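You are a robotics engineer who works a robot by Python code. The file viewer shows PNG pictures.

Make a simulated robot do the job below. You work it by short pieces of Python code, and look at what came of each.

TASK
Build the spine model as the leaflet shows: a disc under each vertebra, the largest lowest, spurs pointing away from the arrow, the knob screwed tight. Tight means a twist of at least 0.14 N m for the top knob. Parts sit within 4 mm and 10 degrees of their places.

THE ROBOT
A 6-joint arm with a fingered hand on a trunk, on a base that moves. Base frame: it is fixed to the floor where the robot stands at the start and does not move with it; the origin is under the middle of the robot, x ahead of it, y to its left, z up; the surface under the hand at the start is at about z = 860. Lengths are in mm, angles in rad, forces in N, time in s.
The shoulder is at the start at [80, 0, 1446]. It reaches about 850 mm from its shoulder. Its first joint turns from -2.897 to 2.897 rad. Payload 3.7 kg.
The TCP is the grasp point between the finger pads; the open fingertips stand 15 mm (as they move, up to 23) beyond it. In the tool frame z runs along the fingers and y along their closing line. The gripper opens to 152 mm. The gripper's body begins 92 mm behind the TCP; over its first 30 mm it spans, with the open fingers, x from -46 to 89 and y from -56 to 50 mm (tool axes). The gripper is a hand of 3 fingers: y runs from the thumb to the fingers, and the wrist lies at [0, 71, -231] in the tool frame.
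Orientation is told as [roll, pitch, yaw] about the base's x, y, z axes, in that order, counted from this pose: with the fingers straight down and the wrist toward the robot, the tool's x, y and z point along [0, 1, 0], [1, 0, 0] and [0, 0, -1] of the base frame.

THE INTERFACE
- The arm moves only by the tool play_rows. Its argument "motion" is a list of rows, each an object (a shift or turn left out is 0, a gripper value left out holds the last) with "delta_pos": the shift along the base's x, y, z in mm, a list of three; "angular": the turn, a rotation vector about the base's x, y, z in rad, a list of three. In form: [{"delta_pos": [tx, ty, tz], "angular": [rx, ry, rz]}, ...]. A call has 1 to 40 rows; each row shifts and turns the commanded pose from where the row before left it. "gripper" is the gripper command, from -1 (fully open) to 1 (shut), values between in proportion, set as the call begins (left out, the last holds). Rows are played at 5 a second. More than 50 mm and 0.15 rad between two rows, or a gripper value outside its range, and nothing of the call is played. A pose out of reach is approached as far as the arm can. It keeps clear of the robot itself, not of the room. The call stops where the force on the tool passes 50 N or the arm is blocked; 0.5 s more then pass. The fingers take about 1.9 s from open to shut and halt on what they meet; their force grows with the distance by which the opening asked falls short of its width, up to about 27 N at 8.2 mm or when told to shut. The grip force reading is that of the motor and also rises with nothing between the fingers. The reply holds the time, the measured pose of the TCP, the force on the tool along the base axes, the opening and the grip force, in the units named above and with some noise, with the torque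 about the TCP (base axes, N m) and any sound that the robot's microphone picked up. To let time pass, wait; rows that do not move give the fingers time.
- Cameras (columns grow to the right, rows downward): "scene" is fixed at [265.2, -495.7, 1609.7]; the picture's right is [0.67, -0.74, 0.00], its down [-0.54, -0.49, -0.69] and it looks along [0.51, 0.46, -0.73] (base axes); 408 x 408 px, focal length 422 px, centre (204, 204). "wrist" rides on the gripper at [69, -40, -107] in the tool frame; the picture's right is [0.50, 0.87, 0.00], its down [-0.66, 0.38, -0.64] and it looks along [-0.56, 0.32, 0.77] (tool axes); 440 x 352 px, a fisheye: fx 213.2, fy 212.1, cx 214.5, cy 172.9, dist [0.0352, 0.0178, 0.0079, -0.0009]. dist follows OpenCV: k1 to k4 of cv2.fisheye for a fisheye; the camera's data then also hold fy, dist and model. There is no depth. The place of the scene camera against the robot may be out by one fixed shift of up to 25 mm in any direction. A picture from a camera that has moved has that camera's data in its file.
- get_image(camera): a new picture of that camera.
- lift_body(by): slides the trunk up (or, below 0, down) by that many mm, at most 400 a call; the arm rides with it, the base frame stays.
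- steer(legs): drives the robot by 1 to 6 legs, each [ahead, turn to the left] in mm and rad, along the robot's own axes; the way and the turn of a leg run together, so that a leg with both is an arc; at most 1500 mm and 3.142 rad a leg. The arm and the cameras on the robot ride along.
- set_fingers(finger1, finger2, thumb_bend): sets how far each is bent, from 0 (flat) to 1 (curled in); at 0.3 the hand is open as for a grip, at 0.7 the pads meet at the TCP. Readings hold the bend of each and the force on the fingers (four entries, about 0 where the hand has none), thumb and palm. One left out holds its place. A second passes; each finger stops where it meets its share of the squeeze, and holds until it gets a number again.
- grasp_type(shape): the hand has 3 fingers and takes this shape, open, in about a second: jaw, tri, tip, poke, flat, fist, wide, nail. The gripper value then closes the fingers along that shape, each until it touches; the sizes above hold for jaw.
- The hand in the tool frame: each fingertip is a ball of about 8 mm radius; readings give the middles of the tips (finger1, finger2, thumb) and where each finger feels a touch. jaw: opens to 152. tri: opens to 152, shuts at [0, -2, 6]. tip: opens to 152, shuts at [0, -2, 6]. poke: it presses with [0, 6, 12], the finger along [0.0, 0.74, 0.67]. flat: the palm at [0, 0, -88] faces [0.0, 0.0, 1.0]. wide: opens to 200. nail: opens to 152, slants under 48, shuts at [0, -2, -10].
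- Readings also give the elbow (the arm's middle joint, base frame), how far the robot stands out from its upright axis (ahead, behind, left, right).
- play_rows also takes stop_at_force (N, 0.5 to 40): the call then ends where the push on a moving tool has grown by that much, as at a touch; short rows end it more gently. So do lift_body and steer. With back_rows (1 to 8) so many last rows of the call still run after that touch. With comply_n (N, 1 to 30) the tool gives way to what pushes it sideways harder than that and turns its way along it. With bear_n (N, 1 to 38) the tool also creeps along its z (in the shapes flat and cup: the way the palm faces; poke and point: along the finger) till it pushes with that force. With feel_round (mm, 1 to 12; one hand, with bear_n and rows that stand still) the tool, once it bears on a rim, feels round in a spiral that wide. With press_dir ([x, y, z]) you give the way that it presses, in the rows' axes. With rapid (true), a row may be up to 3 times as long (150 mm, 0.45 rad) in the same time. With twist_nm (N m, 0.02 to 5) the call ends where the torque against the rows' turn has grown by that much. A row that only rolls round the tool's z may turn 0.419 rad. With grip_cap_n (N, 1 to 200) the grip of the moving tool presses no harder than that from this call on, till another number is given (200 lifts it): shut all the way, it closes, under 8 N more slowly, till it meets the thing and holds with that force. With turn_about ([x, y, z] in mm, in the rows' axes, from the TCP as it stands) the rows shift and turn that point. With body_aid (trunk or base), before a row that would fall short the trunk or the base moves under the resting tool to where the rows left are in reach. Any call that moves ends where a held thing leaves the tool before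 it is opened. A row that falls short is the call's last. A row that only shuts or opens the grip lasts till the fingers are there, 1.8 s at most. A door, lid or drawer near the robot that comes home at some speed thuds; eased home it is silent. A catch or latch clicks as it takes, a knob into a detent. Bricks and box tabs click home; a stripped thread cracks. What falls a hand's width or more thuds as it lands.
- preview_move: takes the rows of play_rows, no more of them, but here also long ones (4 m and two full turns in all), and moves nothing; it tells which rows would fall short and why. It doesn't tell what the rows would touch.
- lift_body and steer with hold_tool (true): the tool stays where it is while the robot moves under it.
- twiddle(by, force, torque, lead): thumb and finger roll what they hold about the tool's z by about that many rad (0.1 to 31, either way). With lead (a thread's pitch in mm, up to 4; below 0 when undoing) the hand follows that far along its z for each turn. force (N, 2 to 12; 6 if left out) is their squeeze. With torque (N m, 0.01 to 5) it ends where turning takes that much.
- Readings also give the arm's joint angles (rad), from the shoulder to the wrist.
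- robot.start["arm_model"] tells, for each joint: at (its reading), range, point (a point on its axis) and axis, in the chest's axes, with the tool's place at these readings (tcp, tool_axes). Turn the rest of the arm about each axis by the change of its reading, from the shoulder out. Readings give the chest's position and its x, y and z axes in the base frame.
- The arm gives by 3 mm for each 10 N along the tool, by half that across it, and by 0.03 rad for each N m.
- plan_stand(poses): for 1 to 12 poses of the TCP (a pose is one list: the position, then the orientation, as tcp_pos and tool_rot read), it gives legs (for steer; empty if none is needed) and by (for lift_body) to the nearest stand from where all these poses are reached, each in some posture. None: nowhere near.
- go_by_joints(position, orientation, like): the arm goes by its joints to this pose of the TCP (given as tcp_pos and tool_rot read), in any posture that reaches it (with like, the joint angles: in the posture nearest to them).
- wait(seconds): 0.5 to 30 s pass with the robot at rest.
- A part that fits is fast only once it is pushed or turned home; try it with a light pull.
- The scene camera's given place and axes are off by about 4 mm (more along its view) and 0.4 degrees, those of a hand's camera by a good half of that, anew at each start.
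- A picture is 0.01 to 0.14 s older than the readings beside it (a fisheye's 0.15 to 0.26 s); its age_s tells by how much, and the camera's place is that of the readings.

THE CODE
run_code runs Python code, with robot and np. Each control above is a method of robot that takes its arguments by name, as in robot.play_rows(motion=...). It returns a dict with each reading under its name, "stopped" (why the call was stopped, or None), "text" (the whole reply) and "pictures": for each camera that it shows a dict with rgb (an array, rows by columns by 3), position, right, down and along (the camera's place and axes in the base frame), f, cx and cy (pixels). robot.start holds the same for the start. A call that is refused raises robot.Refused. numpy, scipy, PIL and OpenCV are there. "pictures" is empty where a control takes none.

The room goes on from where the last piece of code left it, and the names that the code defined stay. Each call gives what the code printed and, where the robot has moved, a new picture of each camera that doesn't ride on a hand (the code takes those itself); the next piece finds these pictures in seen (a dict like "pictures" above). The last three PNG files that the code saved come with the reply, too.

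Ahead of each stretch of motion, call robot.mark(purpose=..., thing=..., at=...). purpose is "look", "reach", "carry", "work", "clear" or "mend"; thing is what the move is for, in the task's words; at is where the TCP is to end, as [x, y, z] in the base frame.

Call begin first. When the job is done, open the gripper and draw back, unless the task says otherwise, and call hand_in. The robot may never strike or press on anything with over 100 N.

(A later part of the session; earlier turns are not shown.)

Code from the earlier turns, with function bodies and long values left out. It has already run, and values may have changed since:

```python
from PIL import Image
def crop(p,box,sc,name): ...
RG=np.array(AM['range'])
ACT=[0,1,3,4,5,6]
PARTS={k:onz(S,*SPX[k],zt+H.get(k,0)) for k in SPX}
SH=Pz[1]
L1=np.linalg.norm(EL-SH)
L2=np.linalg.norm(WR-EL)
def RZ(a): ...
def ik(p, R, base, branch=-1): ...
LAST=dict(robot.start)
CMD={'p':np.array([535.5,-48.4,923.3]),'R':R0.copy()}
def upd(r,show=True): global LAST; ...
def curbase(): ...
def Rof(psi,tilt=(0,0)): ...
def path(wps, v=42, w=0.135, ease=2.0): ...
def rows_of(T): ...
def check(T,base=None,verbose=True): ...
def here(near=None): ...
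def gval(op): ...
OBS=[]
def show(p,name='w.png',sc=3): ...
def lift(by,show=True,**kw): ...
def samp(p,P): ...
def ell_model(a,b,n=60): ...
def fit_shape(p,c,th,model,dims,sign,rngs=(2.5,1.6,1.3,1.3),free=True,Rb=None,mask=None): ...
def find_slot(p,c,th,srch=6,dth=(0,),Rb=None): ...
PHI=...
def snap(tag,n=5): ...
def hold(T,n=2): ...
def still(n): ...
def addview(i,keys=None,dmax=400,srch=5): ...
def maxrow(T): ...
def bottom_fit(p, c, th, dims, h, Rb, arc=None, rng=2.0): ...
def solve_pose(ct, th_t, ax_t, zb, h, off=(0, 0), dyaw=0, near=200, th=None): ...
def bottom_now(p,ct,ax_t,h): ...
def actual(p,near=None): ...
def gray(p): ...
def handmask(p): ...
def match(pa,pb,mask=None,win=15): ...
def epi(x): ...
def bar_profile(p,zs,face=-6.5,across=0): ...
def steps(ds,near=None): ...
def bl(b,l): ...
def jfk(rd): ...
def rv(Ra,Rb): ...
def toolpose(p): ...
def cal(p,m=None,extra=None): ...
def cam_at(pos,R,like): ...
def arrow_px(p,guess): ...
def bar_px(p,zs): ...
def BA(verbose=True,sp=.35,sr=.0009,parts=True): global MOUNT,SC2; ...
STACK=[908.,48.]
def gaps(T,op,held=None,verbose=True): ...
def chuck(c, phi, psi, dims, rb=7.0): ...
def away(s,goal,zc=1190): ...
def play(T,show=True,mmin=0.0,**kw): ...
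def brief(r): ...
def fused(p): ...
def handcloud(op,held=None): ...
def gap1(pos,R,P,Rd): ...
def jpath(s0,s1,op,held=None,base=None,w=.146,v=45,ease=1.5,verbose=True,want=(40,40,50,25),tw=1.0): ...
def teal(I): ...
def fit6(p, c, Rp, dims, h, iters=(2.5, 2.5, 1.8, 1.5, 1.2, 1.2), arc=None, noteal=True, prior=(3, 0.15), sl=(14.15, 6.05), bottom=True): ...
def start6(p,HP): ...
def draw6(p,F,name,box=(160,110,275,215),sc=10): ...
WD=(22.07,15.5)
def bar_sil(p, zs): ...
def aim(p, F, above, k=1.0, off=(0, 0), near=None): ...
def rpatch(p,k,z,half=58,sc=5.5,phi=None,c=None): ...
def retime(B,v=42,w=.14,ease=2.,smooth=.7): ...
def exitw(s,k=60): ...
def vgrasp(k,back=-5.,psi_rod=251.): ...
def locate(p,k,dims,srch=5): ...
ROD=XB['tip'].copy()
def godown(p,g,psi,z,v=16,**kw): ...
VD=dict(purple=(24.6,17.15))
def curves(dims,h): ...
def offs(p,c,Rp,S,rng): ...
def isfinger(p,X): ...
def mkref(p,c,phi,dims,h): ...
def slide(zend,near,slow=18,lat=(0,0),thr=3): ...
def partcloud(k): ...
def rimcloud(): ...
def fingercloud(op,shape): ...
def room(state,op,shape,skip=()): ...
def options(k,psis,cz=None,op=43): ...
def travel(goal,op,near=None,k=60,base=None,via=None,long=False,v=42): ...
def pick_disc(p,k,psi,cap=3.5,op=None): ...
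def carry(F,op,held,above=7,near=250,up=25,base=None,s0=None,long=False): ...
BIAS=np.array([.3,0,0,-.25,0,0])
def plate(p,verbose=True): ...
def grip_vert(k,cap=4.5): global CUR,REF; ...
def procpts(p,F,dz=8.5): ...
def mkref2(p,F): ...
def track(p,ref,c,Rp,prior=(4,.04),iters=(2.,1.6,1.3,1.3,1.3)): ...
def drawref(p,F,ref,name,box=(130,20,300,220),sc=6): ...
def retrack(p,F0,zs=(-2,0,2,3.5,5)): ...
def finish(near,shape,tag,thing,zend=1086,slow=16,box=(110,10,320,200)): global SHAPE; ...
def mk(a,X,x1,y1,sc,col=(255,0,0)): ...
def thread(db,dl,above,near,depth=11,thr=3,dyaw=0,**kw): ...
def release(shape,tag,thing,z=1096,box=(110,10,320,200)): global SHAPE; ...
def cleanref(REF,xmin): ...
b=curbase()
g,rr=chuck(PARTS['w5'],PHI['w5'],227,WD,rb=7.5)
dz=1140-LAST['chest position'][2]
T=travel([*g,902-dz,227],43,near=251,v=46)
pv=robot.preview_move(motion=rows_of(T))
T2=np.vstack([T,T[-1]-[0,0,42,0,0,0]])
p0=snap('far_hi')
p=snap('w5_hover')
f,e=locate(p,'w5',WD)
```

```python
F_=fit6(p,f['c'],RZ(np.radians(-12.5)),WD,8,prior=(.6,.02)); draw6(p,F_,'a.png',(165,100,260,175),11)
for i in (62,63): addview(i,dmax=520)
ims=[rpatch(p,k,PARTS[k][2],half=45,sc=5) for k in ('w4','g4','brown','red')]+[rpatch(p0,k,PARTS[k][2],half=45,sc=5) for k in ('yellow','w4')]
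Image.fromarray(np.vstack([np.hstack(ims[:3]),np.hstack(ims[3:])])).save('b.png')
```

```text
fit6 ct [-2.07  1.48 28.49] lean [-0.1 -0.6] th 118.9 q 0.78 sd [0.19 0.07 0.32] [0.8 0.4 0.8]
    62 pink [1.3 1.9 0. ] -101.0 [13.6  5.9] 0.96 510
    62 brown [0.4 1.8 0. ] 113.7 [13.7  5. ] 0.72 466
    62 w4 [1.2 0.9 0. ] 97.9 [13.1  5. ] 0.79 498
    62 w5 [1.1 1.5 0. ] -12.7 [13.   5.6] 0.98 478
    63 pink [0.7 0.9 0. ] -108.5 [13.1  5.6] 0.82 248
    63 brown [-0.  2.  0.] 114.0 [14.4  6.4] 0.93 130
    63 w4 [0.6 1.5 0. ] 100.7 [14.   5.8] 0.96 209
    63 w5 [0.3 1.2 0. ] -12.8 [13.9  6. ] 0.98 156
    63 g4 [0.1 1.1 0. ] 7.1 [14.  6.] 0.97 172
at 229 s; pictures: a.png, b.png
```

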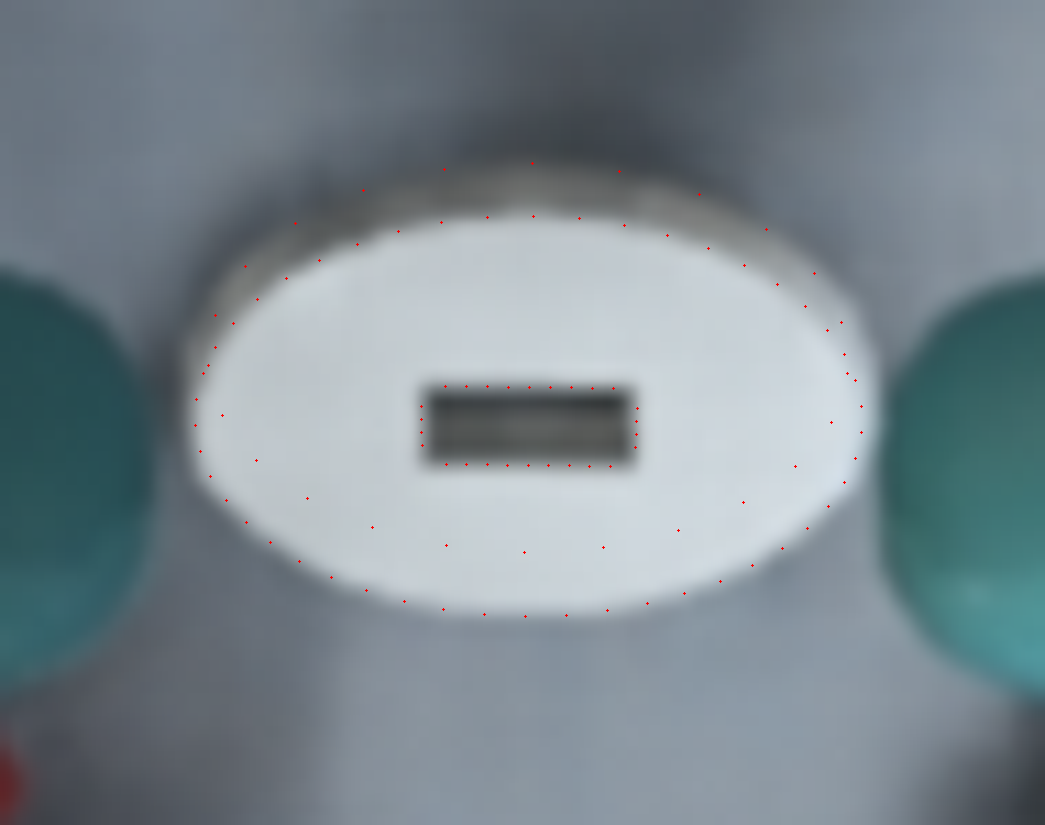

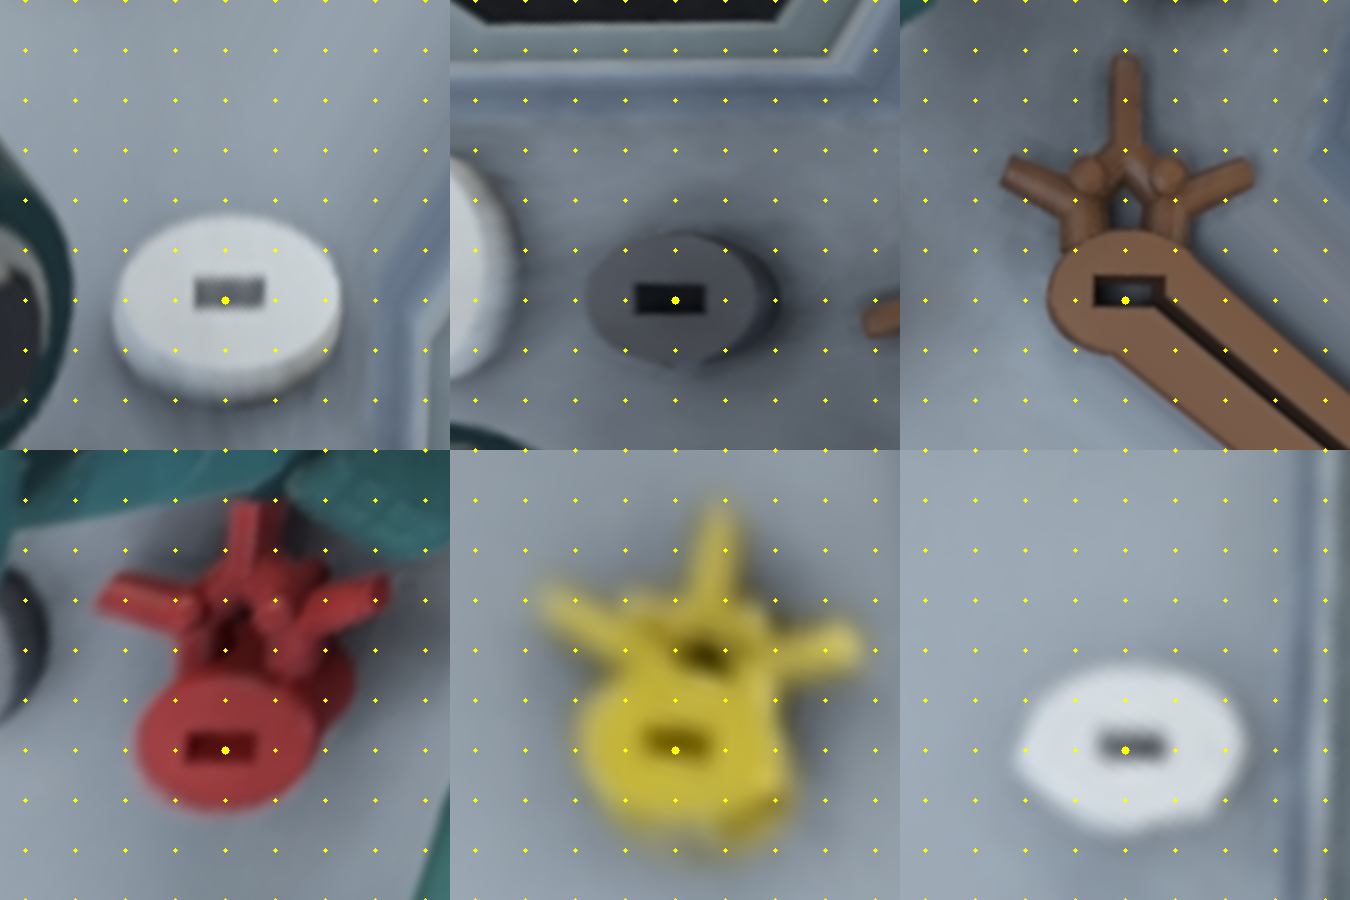

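```python
PARTS['w5']=(f['c']+e['c'])/2; PHI['w5']=-12.8
PARTS['w4']=PARTS['w4']+[.5,1.2,0]; PHI['w4']=100.5; PARTS['g4']=PARTS['g4']+[0,1,0]; PHI['g4']=7.2; PARTS['brown']=PARTS['brown']+[0,1.8,0]; PHI['brown']=114; PHI['yellow']=71; PARTS['yellow']=PARTS['yellow']+[.3,1.2,0]; VD['brown']=(15.6,12.2)
options('w5',(229,))
F0=pick_disc(p,'w5',229,cap=3.5)
q=cal(OBS[-1]); F0=fit6(q,F0['c'],F0['Rp'],WD,8,prior=(.6,.03)); draw6(q,F0,'a.png',(140,100,295,225),7)
```

```text
229 rod yaw 252 r 25.6 margin 0.49 0.53 reach 6 {'brown': 13.4}
t 230.2 tcp [932.2, -279.2, 864.4] F [-0.3, -0.3, 0.0] w 41.7 gf 0.1 ff [0.1, 0.1, 0.1] chest z 1141.8 STOP: None
t 231.2 tcp [932.8, -280.9, 863.1] F [-0.32, 0.09, 1.21] w 42.1 gf 0.0 ff [1.7, 0.3, 0.8] chest z 1142.4 STOP: None
   | touch: [[20.9, 13.5, -1.3], -, [-0.3, -29.4, -2.3]]
[[25.3, 14.9, -9.5], [-25.8, 14.5, -10.2], [-0.6, -29.0, -10.4]]
t 232.4 tcp [932.2, -280.7, 862.3] F [0.3, -0.14, 2.63] w 36.0 gf 3.1 ff [3.6, 3.4, 1.6] chest z 1142.3 STOP: None
   | touch: [[18.1, 11.4, -8.4], [-17.5, 10.6, -7.8], [-1.2, -21.3, -7.8]]
[[21.7, 12.9, -11.3], [-21.5, 13.1, -12.1], [-0.1, -25.9, -11.1]]
  snap 64 w5_grip tool [ 931.2 -279.9  863. ] [228.6    0.21   0.02] cmd [ 932.6 -281.3  863.6] [228.37   0.05   0.22]
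   fit6 ct [ -2.39   1.5  -10.44] lean [0.1 0.1] th 119.4 q 0.72 sd [0.25 0.08 0.3 ] [0.8 0.4 1.2]
   fit6 ct [ -2.37   1.49 -10.49] lean [0.1 0.1] th 119.3 q 0.73 sd [0.23 0.08 0.28] [0.7 0.4 1.2]
at 232 s; pictures: scene, a.png
```

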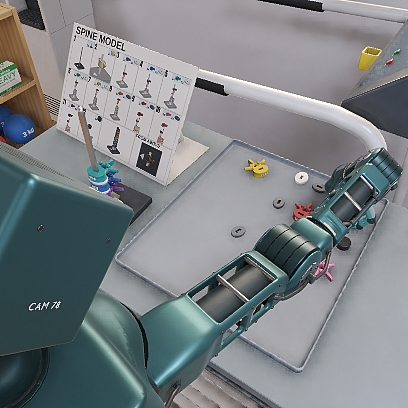

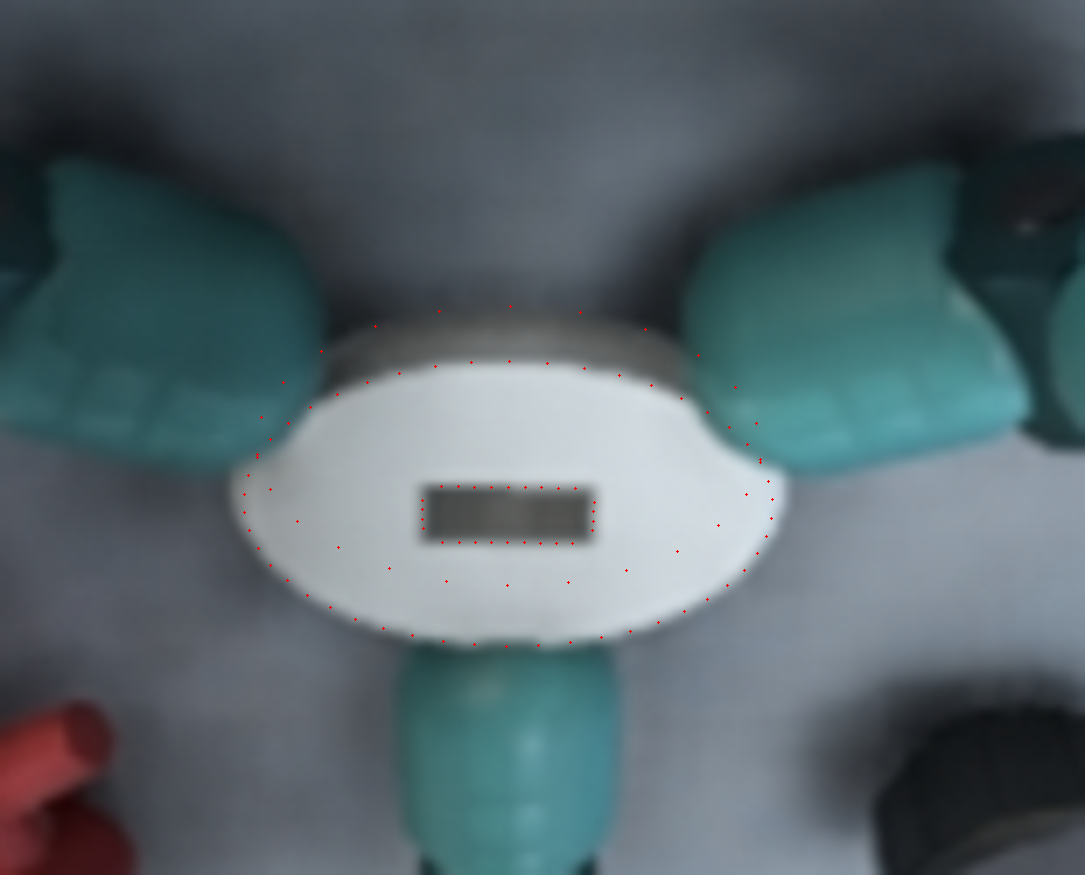

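```python
def carry_hi(F,op,held,above=7,near=250,s0=None,base=None):
    s0=here(near) if s0 is None else s0
    want=solve_pose(F['ct'],F['th'],F['ax'],ROD[2]+above,F['h'],near=near)+BIAS
    d=s0[:2]-want[:2]; L=np.linalg.norm(d); d/=L; f=lambda l:want[3]+(s0[3]-want[3])*l/L
    B=path([s0,[*(want[:2]+d*70),want[2]+14,f(55),0,0],[*(want[:2]+d*12),want[2]+13,want[3],*want[4:]],want],v=10,w=.03,ease=.01)
    T=retime(B,w=.143,v=44,smooth=.35); check(T,base); gaps(T[:-1],op,held); return T
F0['ax']=np.array([0,0,1.]); dz=1452-LAST['chest position'][2]
T=carry_hi(F0,36,(24,-2),s0=here(229)+[0,0,dz,0,0,0],base=(*curbase()[:3],1452)); print(T[-1].round(1))
robot.mark(purpose='carry',thing='white disc',at=[float(T[-1,0]),float(T[-1,1]),1086])
r=lift(dz)
if r['stopped'] is None and r['grip_width']>30:
    T=carry_hi(F0,36,(24,-2),near=240); r=play(hold(T,3))
    p=snap('w5_over'); c,Rp=start6(p,F0); F=fit6(p,c,Rp,WD,8); draw6(p,F,'a.png',(140,90,295,225),7)
    bottom_now(p,F['ct'],F['ax'],8); plate(p); print(bar_sil(p,np.arange(1060,1125,10.))[0].round(2))
```

```text
rows 15 joint margin 0.086 reach margin 4.7 max step 0.25 q end [-0.77  0.77  0.    1.6   0.21 -1.7   2.92] elbow end [ 448.  -81. 1232.] min elbow z 1229
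   gaps: rod 14 stack 176 leaflet 183
[ 597.2  149.3 1166.4  251.1    0.     0. ]
t 237.5 tcp [933.6, -280.6, 1171.0] F [-0.2, -0.1, 0.1] w 35.6 gf 4.4 ff [1.9, 1.8, 0.9] chest z 1447.7 STOP: None
   | touch: [[15.4, 11.3, -11.2], [-16.5, 9.4, -10.2], [-2.2, -19.4, -10.8]]
rows 15 joint margin 0.081 reach margin 7.0 max step 0.24 q end [-0.78  0.78  0.    1.61  0.21 -1.71  2.92] elbow end [ 450.  -80. 1230.] min elbow z 1227
   gaps: rod 14 stack 176 leaflet 183
t 241.6 tcp [596.2, 149.6, 1164.7] F [0.11, 0.15, -0.22] w 35.6 gf 2.7 ff [1.8, 1.8, 1.1] chest z 1447.7 STOP: None
   | touch: [[14.9, 10.7, -9.9], [-16.5, 9.2, -10.6], [-1.6, -18.5, -10.6]]
  snap 65 w5_over tool [ 596.3  149.2 1163.8] [251.47   0.35  -0.08] cmd [ 597.2  149.3 1166.4] [251.14   0.     0.  ]
   fit6 ct [ -2.46   1.22 -10.18] lean [1.1 1. ] th 121.0 q 0.80 sd [0.24 0.08 0.29] [0.8 0.4 1.3]
   underside: back -0.50 left 0.06 above tip 4.1 | bore leans back 0.61 left -1.08 deg
   plate back -0.76 left -0.41 turn -0.37 grow -0.95 [26, 22, 21, 26]
[[1060.      0.73    0.9    14.26]
 [1070.      0.78    0.93   32.86]
 [1080.      0.94    0.88   33.26]
 [1090.      0.88    1.2    35.66]
 [1100.      0.86    1.02   43.41]
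 [1110.      0.9     0.68   44.67]
 [1120.      1.02    0.86   41.6 ]]
at 242 s; pictures: scene, a.png
```

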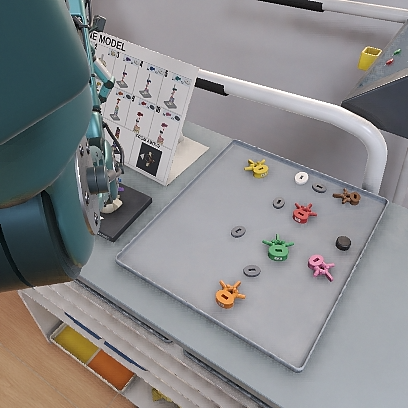

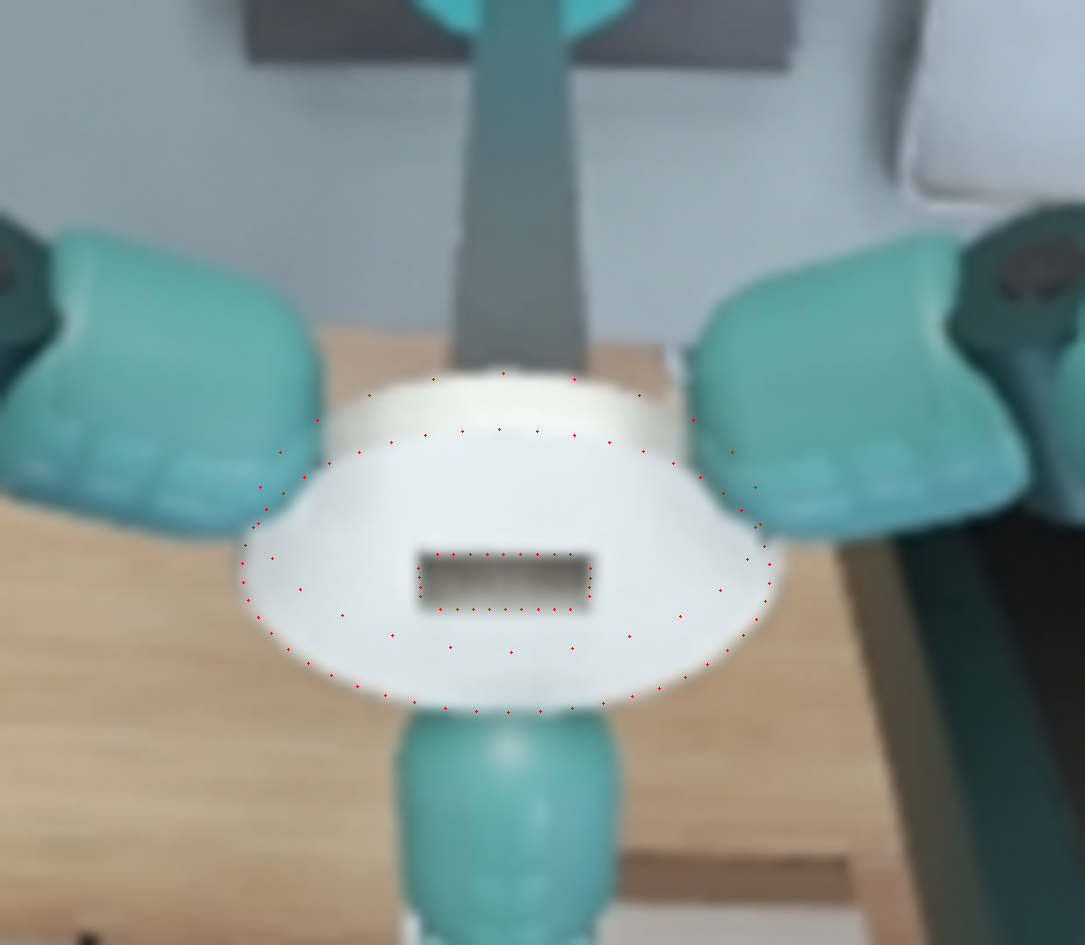

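```python
r=thread(.5,-.7,4.1,251,dyaw=-1.0)
p=snap('w5_in'); c,Rp=start6(p,F); F2=fit6(p,c,Rp,WD,8); draw6(p,F2,'a.png',(140,90,295,225),7); bottom_now(p,F2['ct'],F2['ax'],8); print(bar_sil(p,np.arange(1070,1115,10.))[0].round(2))
```

```text
t 244.3 tcp [596.9, 150.2, 1147.3] F [-0.49, -0.17, -0.22] w 35.7 gf 3.1 ff [1.2, 1.6, 0.8] chest z 1447.7 STOP: None
   | touch: [[14.9, 11.2, -10.2], [-17.3, 8.3, -10.0], [-2.4, -18.7, -10.0]]
  snap 66 w5_in tool [ 597.6  149.4 1147.1] [250.45   0.34  -0.11] cmd [ 597.8  148.7 1150.1] [250.14   0.     0.  ]
   fit6 ct [ -2.56   1.26 -10.27] lean [0.9 1.5] th 120.3 q 0.75 sd [0.24 0.08 0.29] [0.8 0.4 1.3]
   underside: back 0.66 left 0.03 above tip -12.4 | bore leans back 0.16 left -1.47 deg
[[1070.      0.46    1.08   32.43]
 [1080.      0.77    1.23   44.62]
 [1090.      0.81    0.78   42.85]
 [1100.      0.55    0.88   41.1 ]
 [1110.      0.71    0.76   42.73]]
at 244 s; pictures: scene, a.png
```

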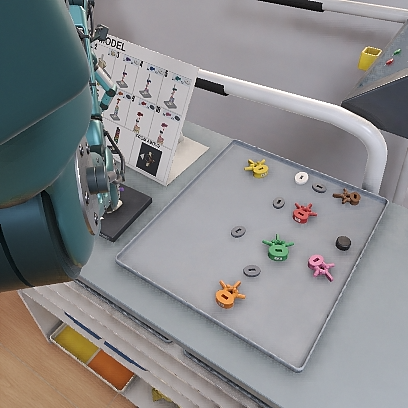

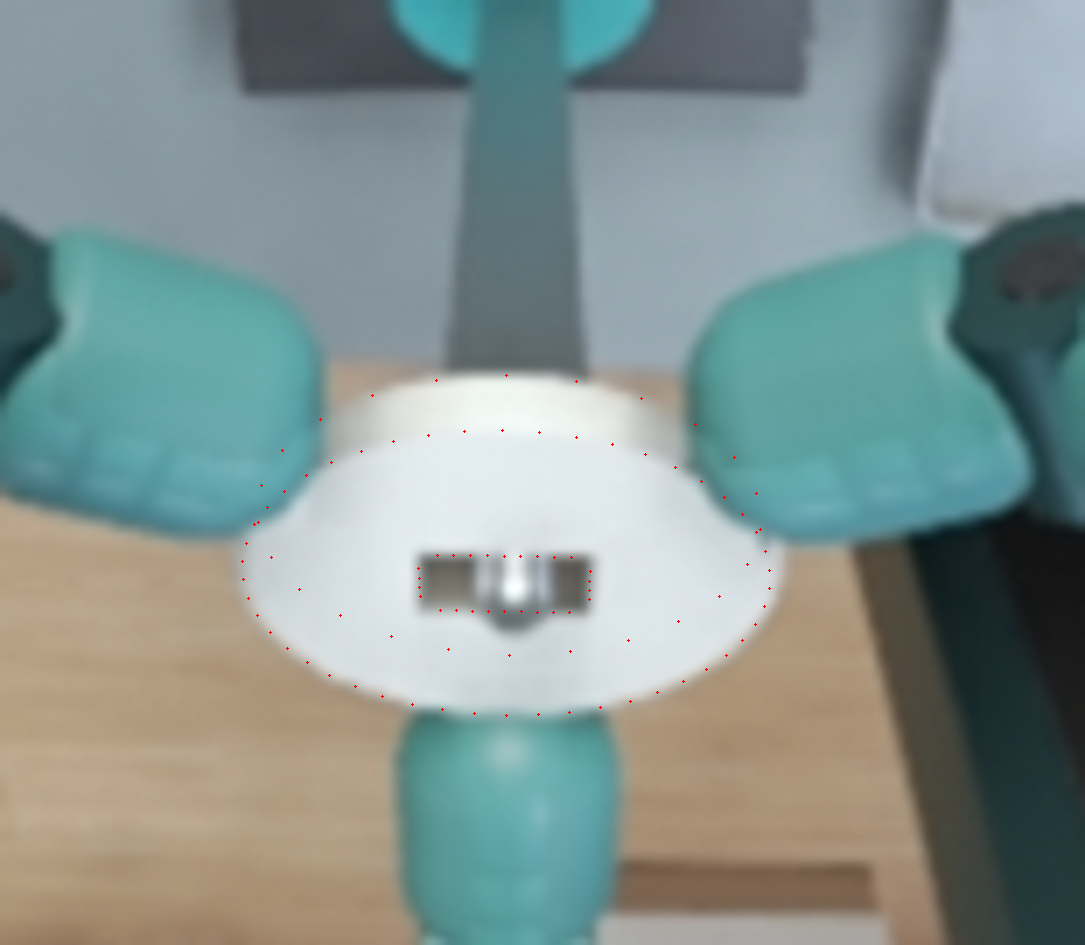

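```python
r=slide(1088.5,250,slow=16,lat=(-.3,-.65))
if r['stopped'] is None:
    p=release('jaw','w5_rel','white disc'); STACK[0]=1006
    g,psi=vgrasp('green'); b=curbase(); print(psi,[np.round(ik(np.r_[g,z],Rof(psi),b)[1:3],2) for z in (882,920)],room(np.r_[g,882.5,psi,0,0],49,'jaw',skip=('green',)))
```

```text
t 245.8 tcp [596.3, 149.2, 1131.4] F [-0.9, 0.6, -0.5] w 36.0 gf 3.1 ff [1.4, 1.8, 1.3] chest z 1447.7 STOP: None
   | touch: [[15.5, 9.8, -11.4], [-16.8, 8.8, -10.4], [-2.0, -18.6, -10.4]]
t 247.5 tcp [597.3, 150.1, 1084.6] F [0.4, -0.1, 0.0] w 36.0 gf 4.0 ff [1.3, 1.9, 1.3] chest z 1447.7 STOP: None
   | touch: [[15.1, 9.9, -11.3], [-16.7, 8.6, -10.3], [-2.1, -19.1, -11.1]]
t 248.4 tcp [597.3, 150.1, 1084.9] F [-0.4, -0.4, 0.5] w 143.1 gf 0.1 ff [0.0, 0.0, 0.1] chest z 1447.7 STOP: None
   | heard: thud
heard thud
  snap 67 w5_rel tool [ 597.3  148.7 1084.4] [250.48   0.31  -0.11] cmd [ 597.6  148.  1088.5] [250.14   0.     0.  ]
276.0 [array([ 0.46, 26.28]), array([ 0.33, 47.35])] {}
at 249 s; pictures: scene, b.png
```

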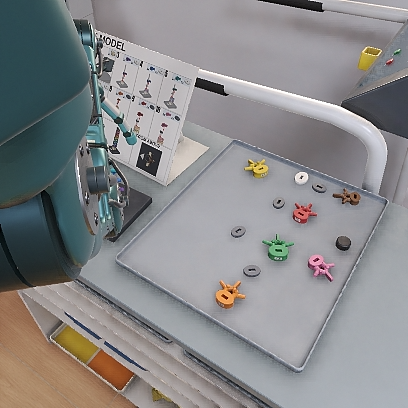

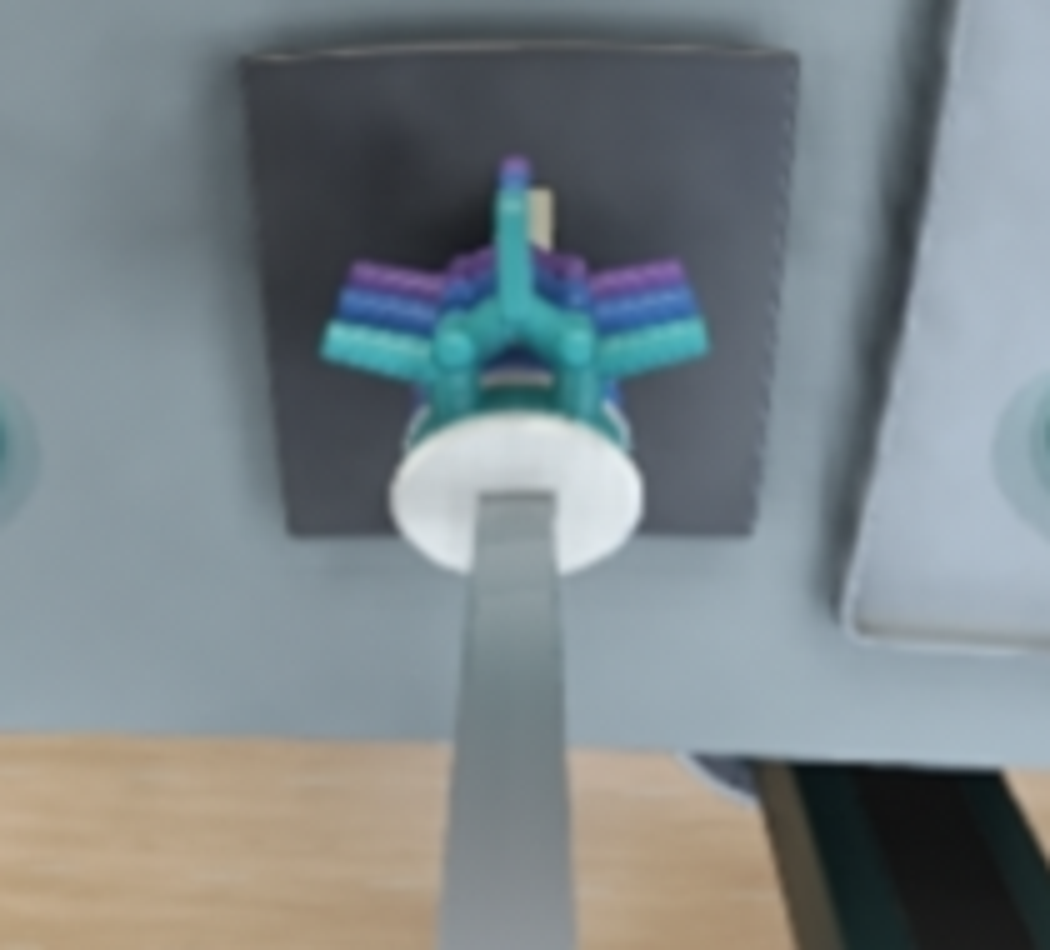

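```python
CMD['p'][2]-=3.2
g,psi=vgrasp('green'); T=travel([*g,919,psi],48,near=250)
robot.mark(purpose='reach',thing='green vertebra',at=[*g.round(1),882.5])
r=play(T[:3]); r=play(hold(T[2:],2),gripper=gval(48))
p=snap('green_hover'); f,e=locate(p,'green',VD['green']); show(p,'w.png',2.5); print(LAST['fingertips']); addview(len(OBS)-1)
```

```text
rows 14 joint margin 0.111 reach margin 46.8 max step 0.15 q end [ 0.17  0.56  0.    1.03  0.7  -1.68  1.48] elbow end [ 501. -298. 1178.] min elbow z 1158
   gaps: rod 11 stack 66 leaflet 153
   gaps: rod 9 stack 64 leaflet 154
t 249.5 tcp [622.5, 119.8, 1095.1] F [0.9, 0.1, 0.4] w 152.0 gf 0.0 ff [0.1, 0.0, 0.0] chest z 1448.5 STOP: None
t 252.4 tcp [755.2, -234.6, 919.7] F [-0.32, -0.02, -0.16] w 46.0 gf 0.0 ff [0.0, 0.0, 0.0] chest z 1450.2 STOP: None
  snap 68 green_hover tool [ 755.6 -234.5  920.9] [276.32   0.41   0.09] cmd [ 756.  -235.4  919. ] [276.   0.   0.]
Traceback (most recent call last):
  File "code119", line 5, in <module>
    p=snap('green_hover'); f,e=locate(p,'green',VD['green']); show(p,'w.png',2.5); print(LAST['fingertips']); addview(len(OBS)-1)
                               ~~~~~~^^^^^^^^^^^^^^^^^^^^^^^
  File "code69", line 7, in locate
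    print('  ',k,'slot',(f['c']-PARTS[k]).round(1),'th %.1f'%f['th'],f['dims'].round(1),'q %.2f'%f['q'],'| ell',(e['c']-PARTS[k]).round(1),'th %.1f'%e['th'],e['dims'].round(2),'q %.2f'%e['q']); return f,e
                                                                                                                 ~^^^^^
TypeError: 'NoneType' object is not subscriptable
at 252 s; pictures: scene
```

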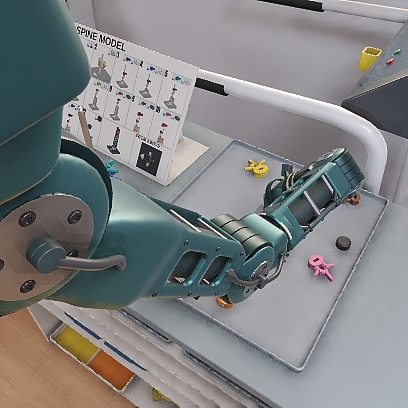

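```python
def locate(p,k,dims,srch=5):
    f=find_slot(p,PARTS[k],PHI[k],srch,(-6,-3,0,3,6)); e=fit_shape(p,f['c'],f['th'],ell_model,dims,0,rngs=(2,1.5,1.2,1.2),mask=lambda X,P:~teal(samp(p,X)) if k not in('teal','green') else np.ones(len(X),bool))
    if e is None: e=f
    print('  ',k,'slot',(f['c']-PARTS[k]).round(1),'th %.1f'%f['th'],f['dims'].round(1),'q %.2f'%f['q'],'| ell',(e['c']-PARTS[k]).round(1),'th %.1f'%e['th'],e['dims'].round(2),'q %.2f'%e['q']); return f,e
f,e=locate(p,'green',VD['green']); show(p,'w.png',2.5); print(LAST['fingertips']); addview(len(OBS)-1)
```

```text
green slot [0.8 0.1 0. ] th 36.6 [14.   6.2] q 0.99 | ell [ 1.2 -0.1  0. ] th 38.6 [21.28 15.29] q 0.79
[[27.9, 15.8, 6.9], [-27.7, 15.9, 5.8], [0.7, -32.6, 7.1]]
    68 green [0.8 0.1 0. ] 36.6 [14.   6.2] 0.99 159
    68 orange [ 0.1 -0.3  0. ] 5.1 [14.2  5.1] 0.78 266
    68 g1 [0.5 0.3 0. ] 78.9 [14.2  6.2] 0.98 178
    68 g2 [ 0.5 -0.1  0. ] 46.2 [14.   5.9] 0.85 203
at 252 s; pictures: w.png
```

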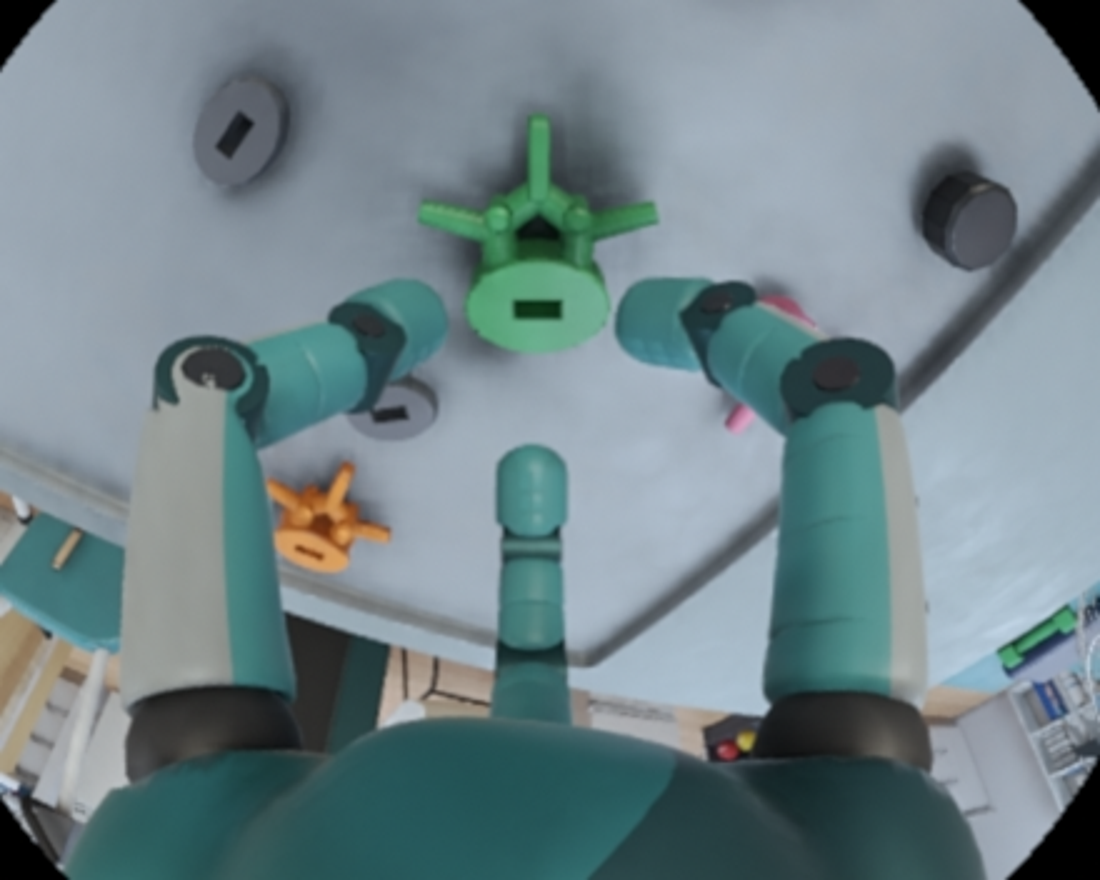

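```python
PARTS['green']=f['c'].copy(); PHI['green']=36.4; VD['green']=(21.2,15.25)
g,psi=vgrasp('green',back=-4.5); r=godown(p,g,psi,882.6,stop_at_force=3)
if r['stopped'] is None:
    q,F0=grip_vert('green'); REF=mkref2(q,F0); cleanref(REF,VD['green'][1]+9); drawref(q,F0,REF,'a.png')
    if r['stopped'] is None and 26<LAST['grip_width']<36 and abs(F0['th']-120)<5:
        G=dict(F0); G['ct']=np.r_[F0['ct'][:2],4.5]; G['ax']=np.array([0,0,1.])
        T=carry(G,36,(25,24),above=6,near=275); print(T[-1].round(1))
        robot.mark(purpose='carry',thing='green vertebra',at=[float(T[-1,0]),float(T[-1,1]),1086])
        r=play(hold(T,3))
        p=snap('green_over'); F=retrack(p,F0); drawref(p,F,REF,'b.png'); bottom_now(p,F['ct'],F['ax'],F['h']); plate(p)
```

```text
t 254.5 tcp [757.1, -234.5, 882.1] F [0.8, -1.0, 0.1] w 46.0 gf 0.0 ff [0.1, 0.0, 0.0] chest z 1450.2 STOP: None
t 256.1 tcp [756.6, -234.5, 881.8] F [-0.12, 0.04, 0.64] w 31.9 gf 4.2 ff [5.3, 4.2, 4.9] chest z 1450.2 STOP: None
   | touch: [[18.4, 11.4, 6.3], [-12.4, 8.3, 5.4], [-0.1, -19.1, 6.0]]
[[23.4, 12.6, 5.6], [-17.5, 9.8, 6.3], [0.3, -24.6, 5.8]]
  snap 69 green_grip tool [ 757.1 -235.   882.3] [276.82  -0.06  -0.22] cmd [ 757.1 -235.9  880.7] [276.38  -0.29  -0.06]
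   moved [-3.4 -3.7  0. ] 1.6 [14.32  6.18]
   in hand [ 0.22  1.12 -1.53] 121.1
   ref {'slot': 26, 'top': 57, 'bot': 72}
rows 16 joint margin 0.043 reach margin 23.3 max step 0.19 q end [-0.79  0.82  0.    1.63  0.18 -1.77  2.96] elbow end [ 453.  -71. 1243.] min elbow z 1159
   gaps: rod 12 stack 125 leaflet 196
    [39.448  0.048] max tilt 0
[ 594.7  149.8 1191.7  249.3    0.     0. ]
t 260.0 tcp [594.7, 151.3, 1190.7] F [-0.07, 0.09, -0.44] w 31.4 gf 4.8 ff [4.3, 5.3, 3.5] chest z 1450.2 STOP: None
   | touch: [[17.2, 10.7, 5.6], [-14.1, 8.9, 4.9], [-1.3, -16.9, 5.7]]
  snap 70 green_over tool [ 594.5  151.2 1191.8] [249.9    0.05  -0.15] cmd [ 594.7  149.8 1191.7] [249.31   0.     0.  ]
   start z 2 off 0.72
   track ct [-0.05  1.83  2.14] lean [-1.2  0.6] th 121.6 {'slot': (26, 0.9), 'top': (57, 0.72), 'bot': (72, 0.58)}
   underside: back -0.55 left 0.97 above tip 8.5 | bore leans back -1.17 left 0.15 deg
   plate back -0.04 left 0.94 turn -0.48 grow -0.62 [21, 22, 23, 26]
at 260 s; pictures: scene, a.png, b.png
```

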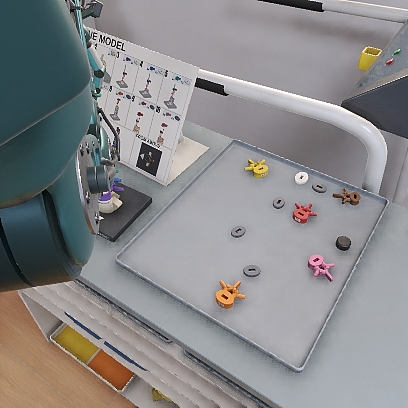

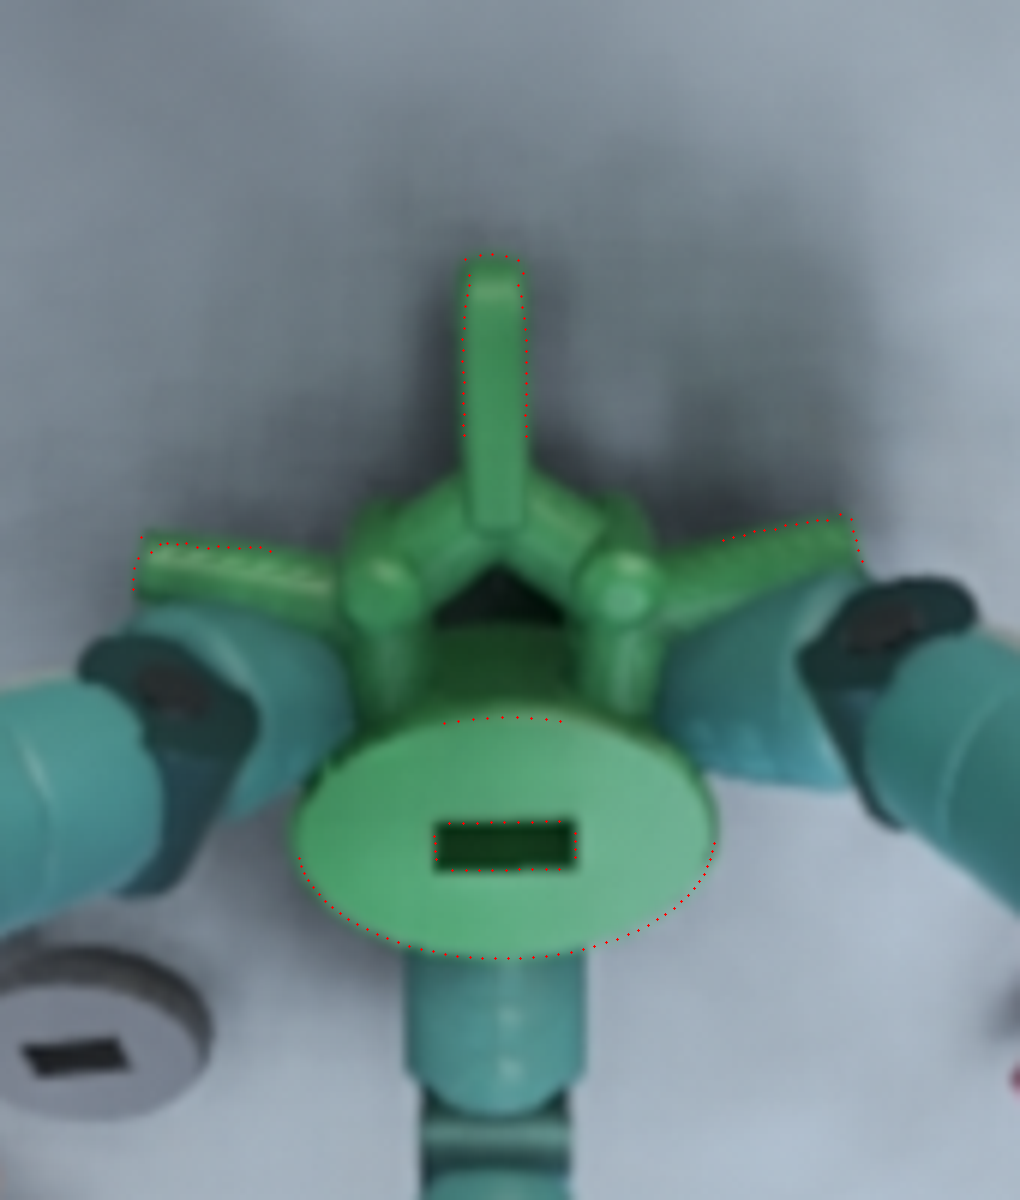

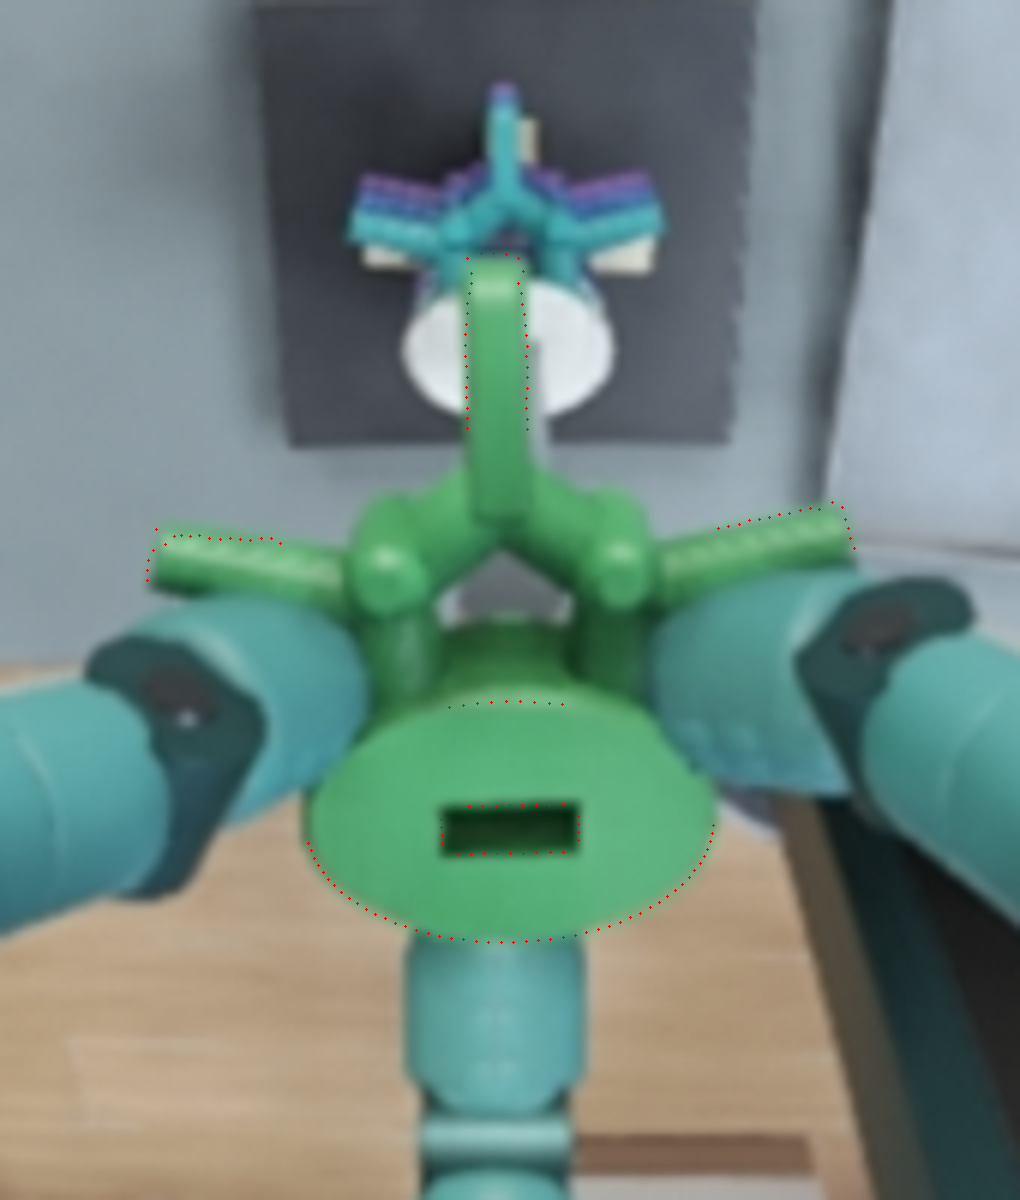

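```python
r=thread(.35,-.2,8.5,250,dyaw=-.7)
p=snap('green_in'); F2=retrack(p,F); drawref(p,F2,REF,'b.png'); bottom_now(p,F2['ct'],F2['ax'],F2['h']); plate(p)
```

```text
t 262.7 tcp [594.9, 150.6, 1168.9] F [0.59, 0.11, -0.35] w 30.4 gf 4.5 ff [5.1, 5.0, 3.6] chest z 1450.2 STOP: None
   | touch: [[16.2, 11.6, 5.9], [-14.2, 8.6, 5.6], [-1.6, -17.5, 5.6]]
  snap 71 green_in tool [ 594.6  150.9 1171.6] [249.1    0.1   -0.12] cmd [ 595.   149.6 1171. ] [248.61   0.     0.  ]
   start z 3.5 off 0.40
   track ct [-0.63  2.    4.91] lean [-0.9  0.8] th 121.4 {'slot': (26, 0.93), 'top': (57, 0.7), 'bot': (72, 0.62)}
   underside: back -1.12 left 0.73 above tip -14.5 | bore leans back -1.11 left -0.15 deg
   plate back -2.70 left 0.47 turn -0.18 grow -0.28 [19, 12, 23, 26]
at 263 s; pictures: scene, b.png
```

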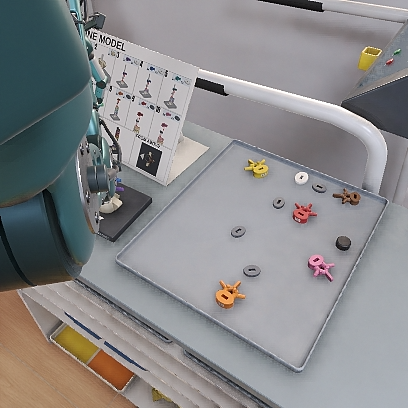

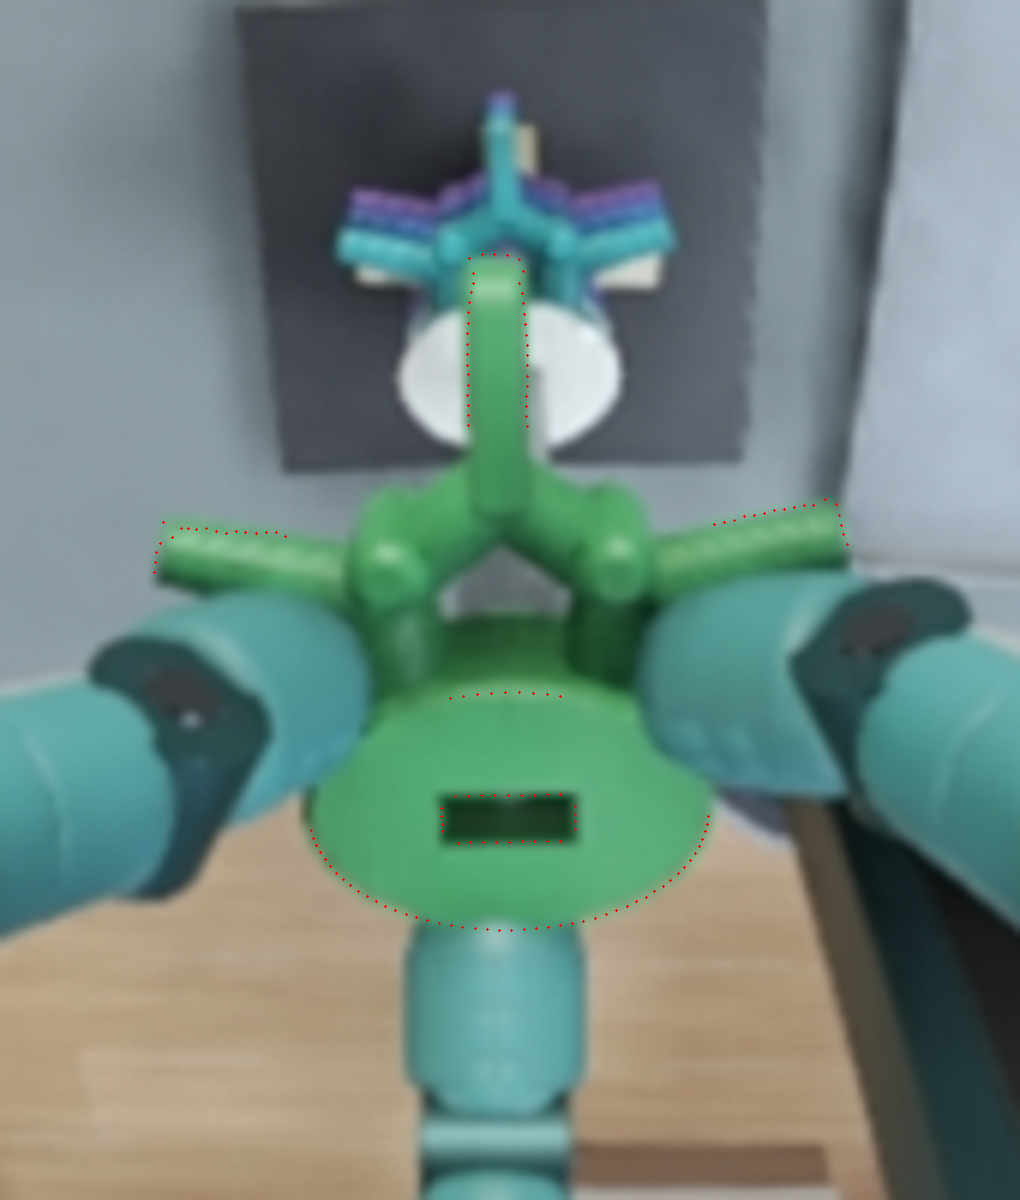

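```python
r=slide(1086,249,slow=16,lat=(.5,-.1))
print(r['joint angles'])
if r['stopped'] is None:
    robot.mark(purpose='clear',thing='green vertebra',at=[655,80,1096])
    r=play(still(3),gripper=gval(100)); print(r.get('heard'))
    p=snap('green_rel'); crop(p,(110,10,320,200),5,'b.png'); STACK[0]=1025; plate(p)
```

```text
t 264.4 tcp [594.7, 149.9, 1159.2] F [0.5, 0.4, -1.8] w 29.6 gf 4.6 ff [4.1, 4.8, 3.2] chest z 1450.2 STOP: stopped in row 5: the force on the tool changed by as much as was asked; the commanded pose now lies on the row's line, as far along as the tool got
   | touch: [[15.9, 10.7, 7.7], [-12.9, 9.3, 7.2], [-1.8, -18.0, 9.8]]
[-0.787, 0.761, 0.0, 1.613, 0.178, -1.689, 2.946]
at 264 s; pictures: scene
```

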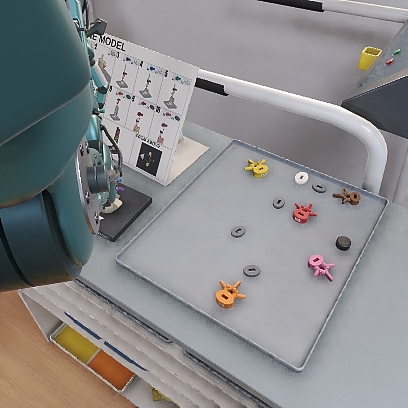

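```python
print(LAST['text'])
p=snap('green_in2'); F3=retrack(p,F2,zs=(0,2,3.5,5,7)); drawref(p,F3,REF,'b.png'); bottom_now(p,F3['ct'],F3['ax'],F3['h']); plate(p)
```

```text
t: 264.4
tcp_pos: [594.7, 149.9, 1159.2]
tool_rot: [0.001, 0.001, -1.937]
wrist_force: [0.5, 0.4, -1.8]
ft_torque: [0.03, 0.01, 0.0]
grip_width: 29.6
gripper_force: 4.6
shape: jaw
bend: [0.61, 0.63, 0.62]
finger forces: [4.1, 4.8, 0.0, 0.0, 3.2, 0.1]
fingertips: [[21.5, 12.6, 5.8], [-19.2, 10.9, 6.2], [0.3, -24.0, 6.4]]
touch: [[15.9, 10.7, 7.7], [-12.9, 9.3, 7.2], [-1.8, -18.0, 9.8]]
joint angles: [-0.787, 0.761, 0.0, 1.613, 0.178, -1.689, 2.946]
elbow: [444.4, -80.2, 1227.8]
joints allow a turn about the tool's z of: [0.0, -1.047]
trunk travel left (down, up): [-810.0, 30.0]
robot x, y, heading: [206.2, -299.1, 0.141]
stands out: [555.0, 268.0, 457.0, 304.0]
chest position: [210.1, -301.1, 1450.2]
chest axes: [[0.9901, 0.1403, 0.0], [-0.1403, 0.9901, 0.0], [0.0, 0.0, 1.0]]
stopped in row 5: the force on the tool changed by as much as was asked; the commanded pose now lies on the row's line, as far along as the tool got
  snap 72 green_in2 tool [ 595.3  150.7 1160.4] [249.12   0.12  -0.13] cmd [ 595.5  149.6 1161.1] [248.61   0.     0.  ]
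   start z 0 off 99.00
   track ct [-7.34  0.57 -0.71] lean [-0.1  1.1] th 122.3 {'slot': (17, 0.59), 'top': (21, 0.3), 'bot': (65, 0.5)}
   underside: back -5.23 left 4.88 above tip -20.1 | bore leans back -0.48 left -0.80 deg
   plate back -2.38 left 0.28 turn -0.10 grow -0.04 [19, 11, 22, 27]
at 264 s; pictures: b.png
```

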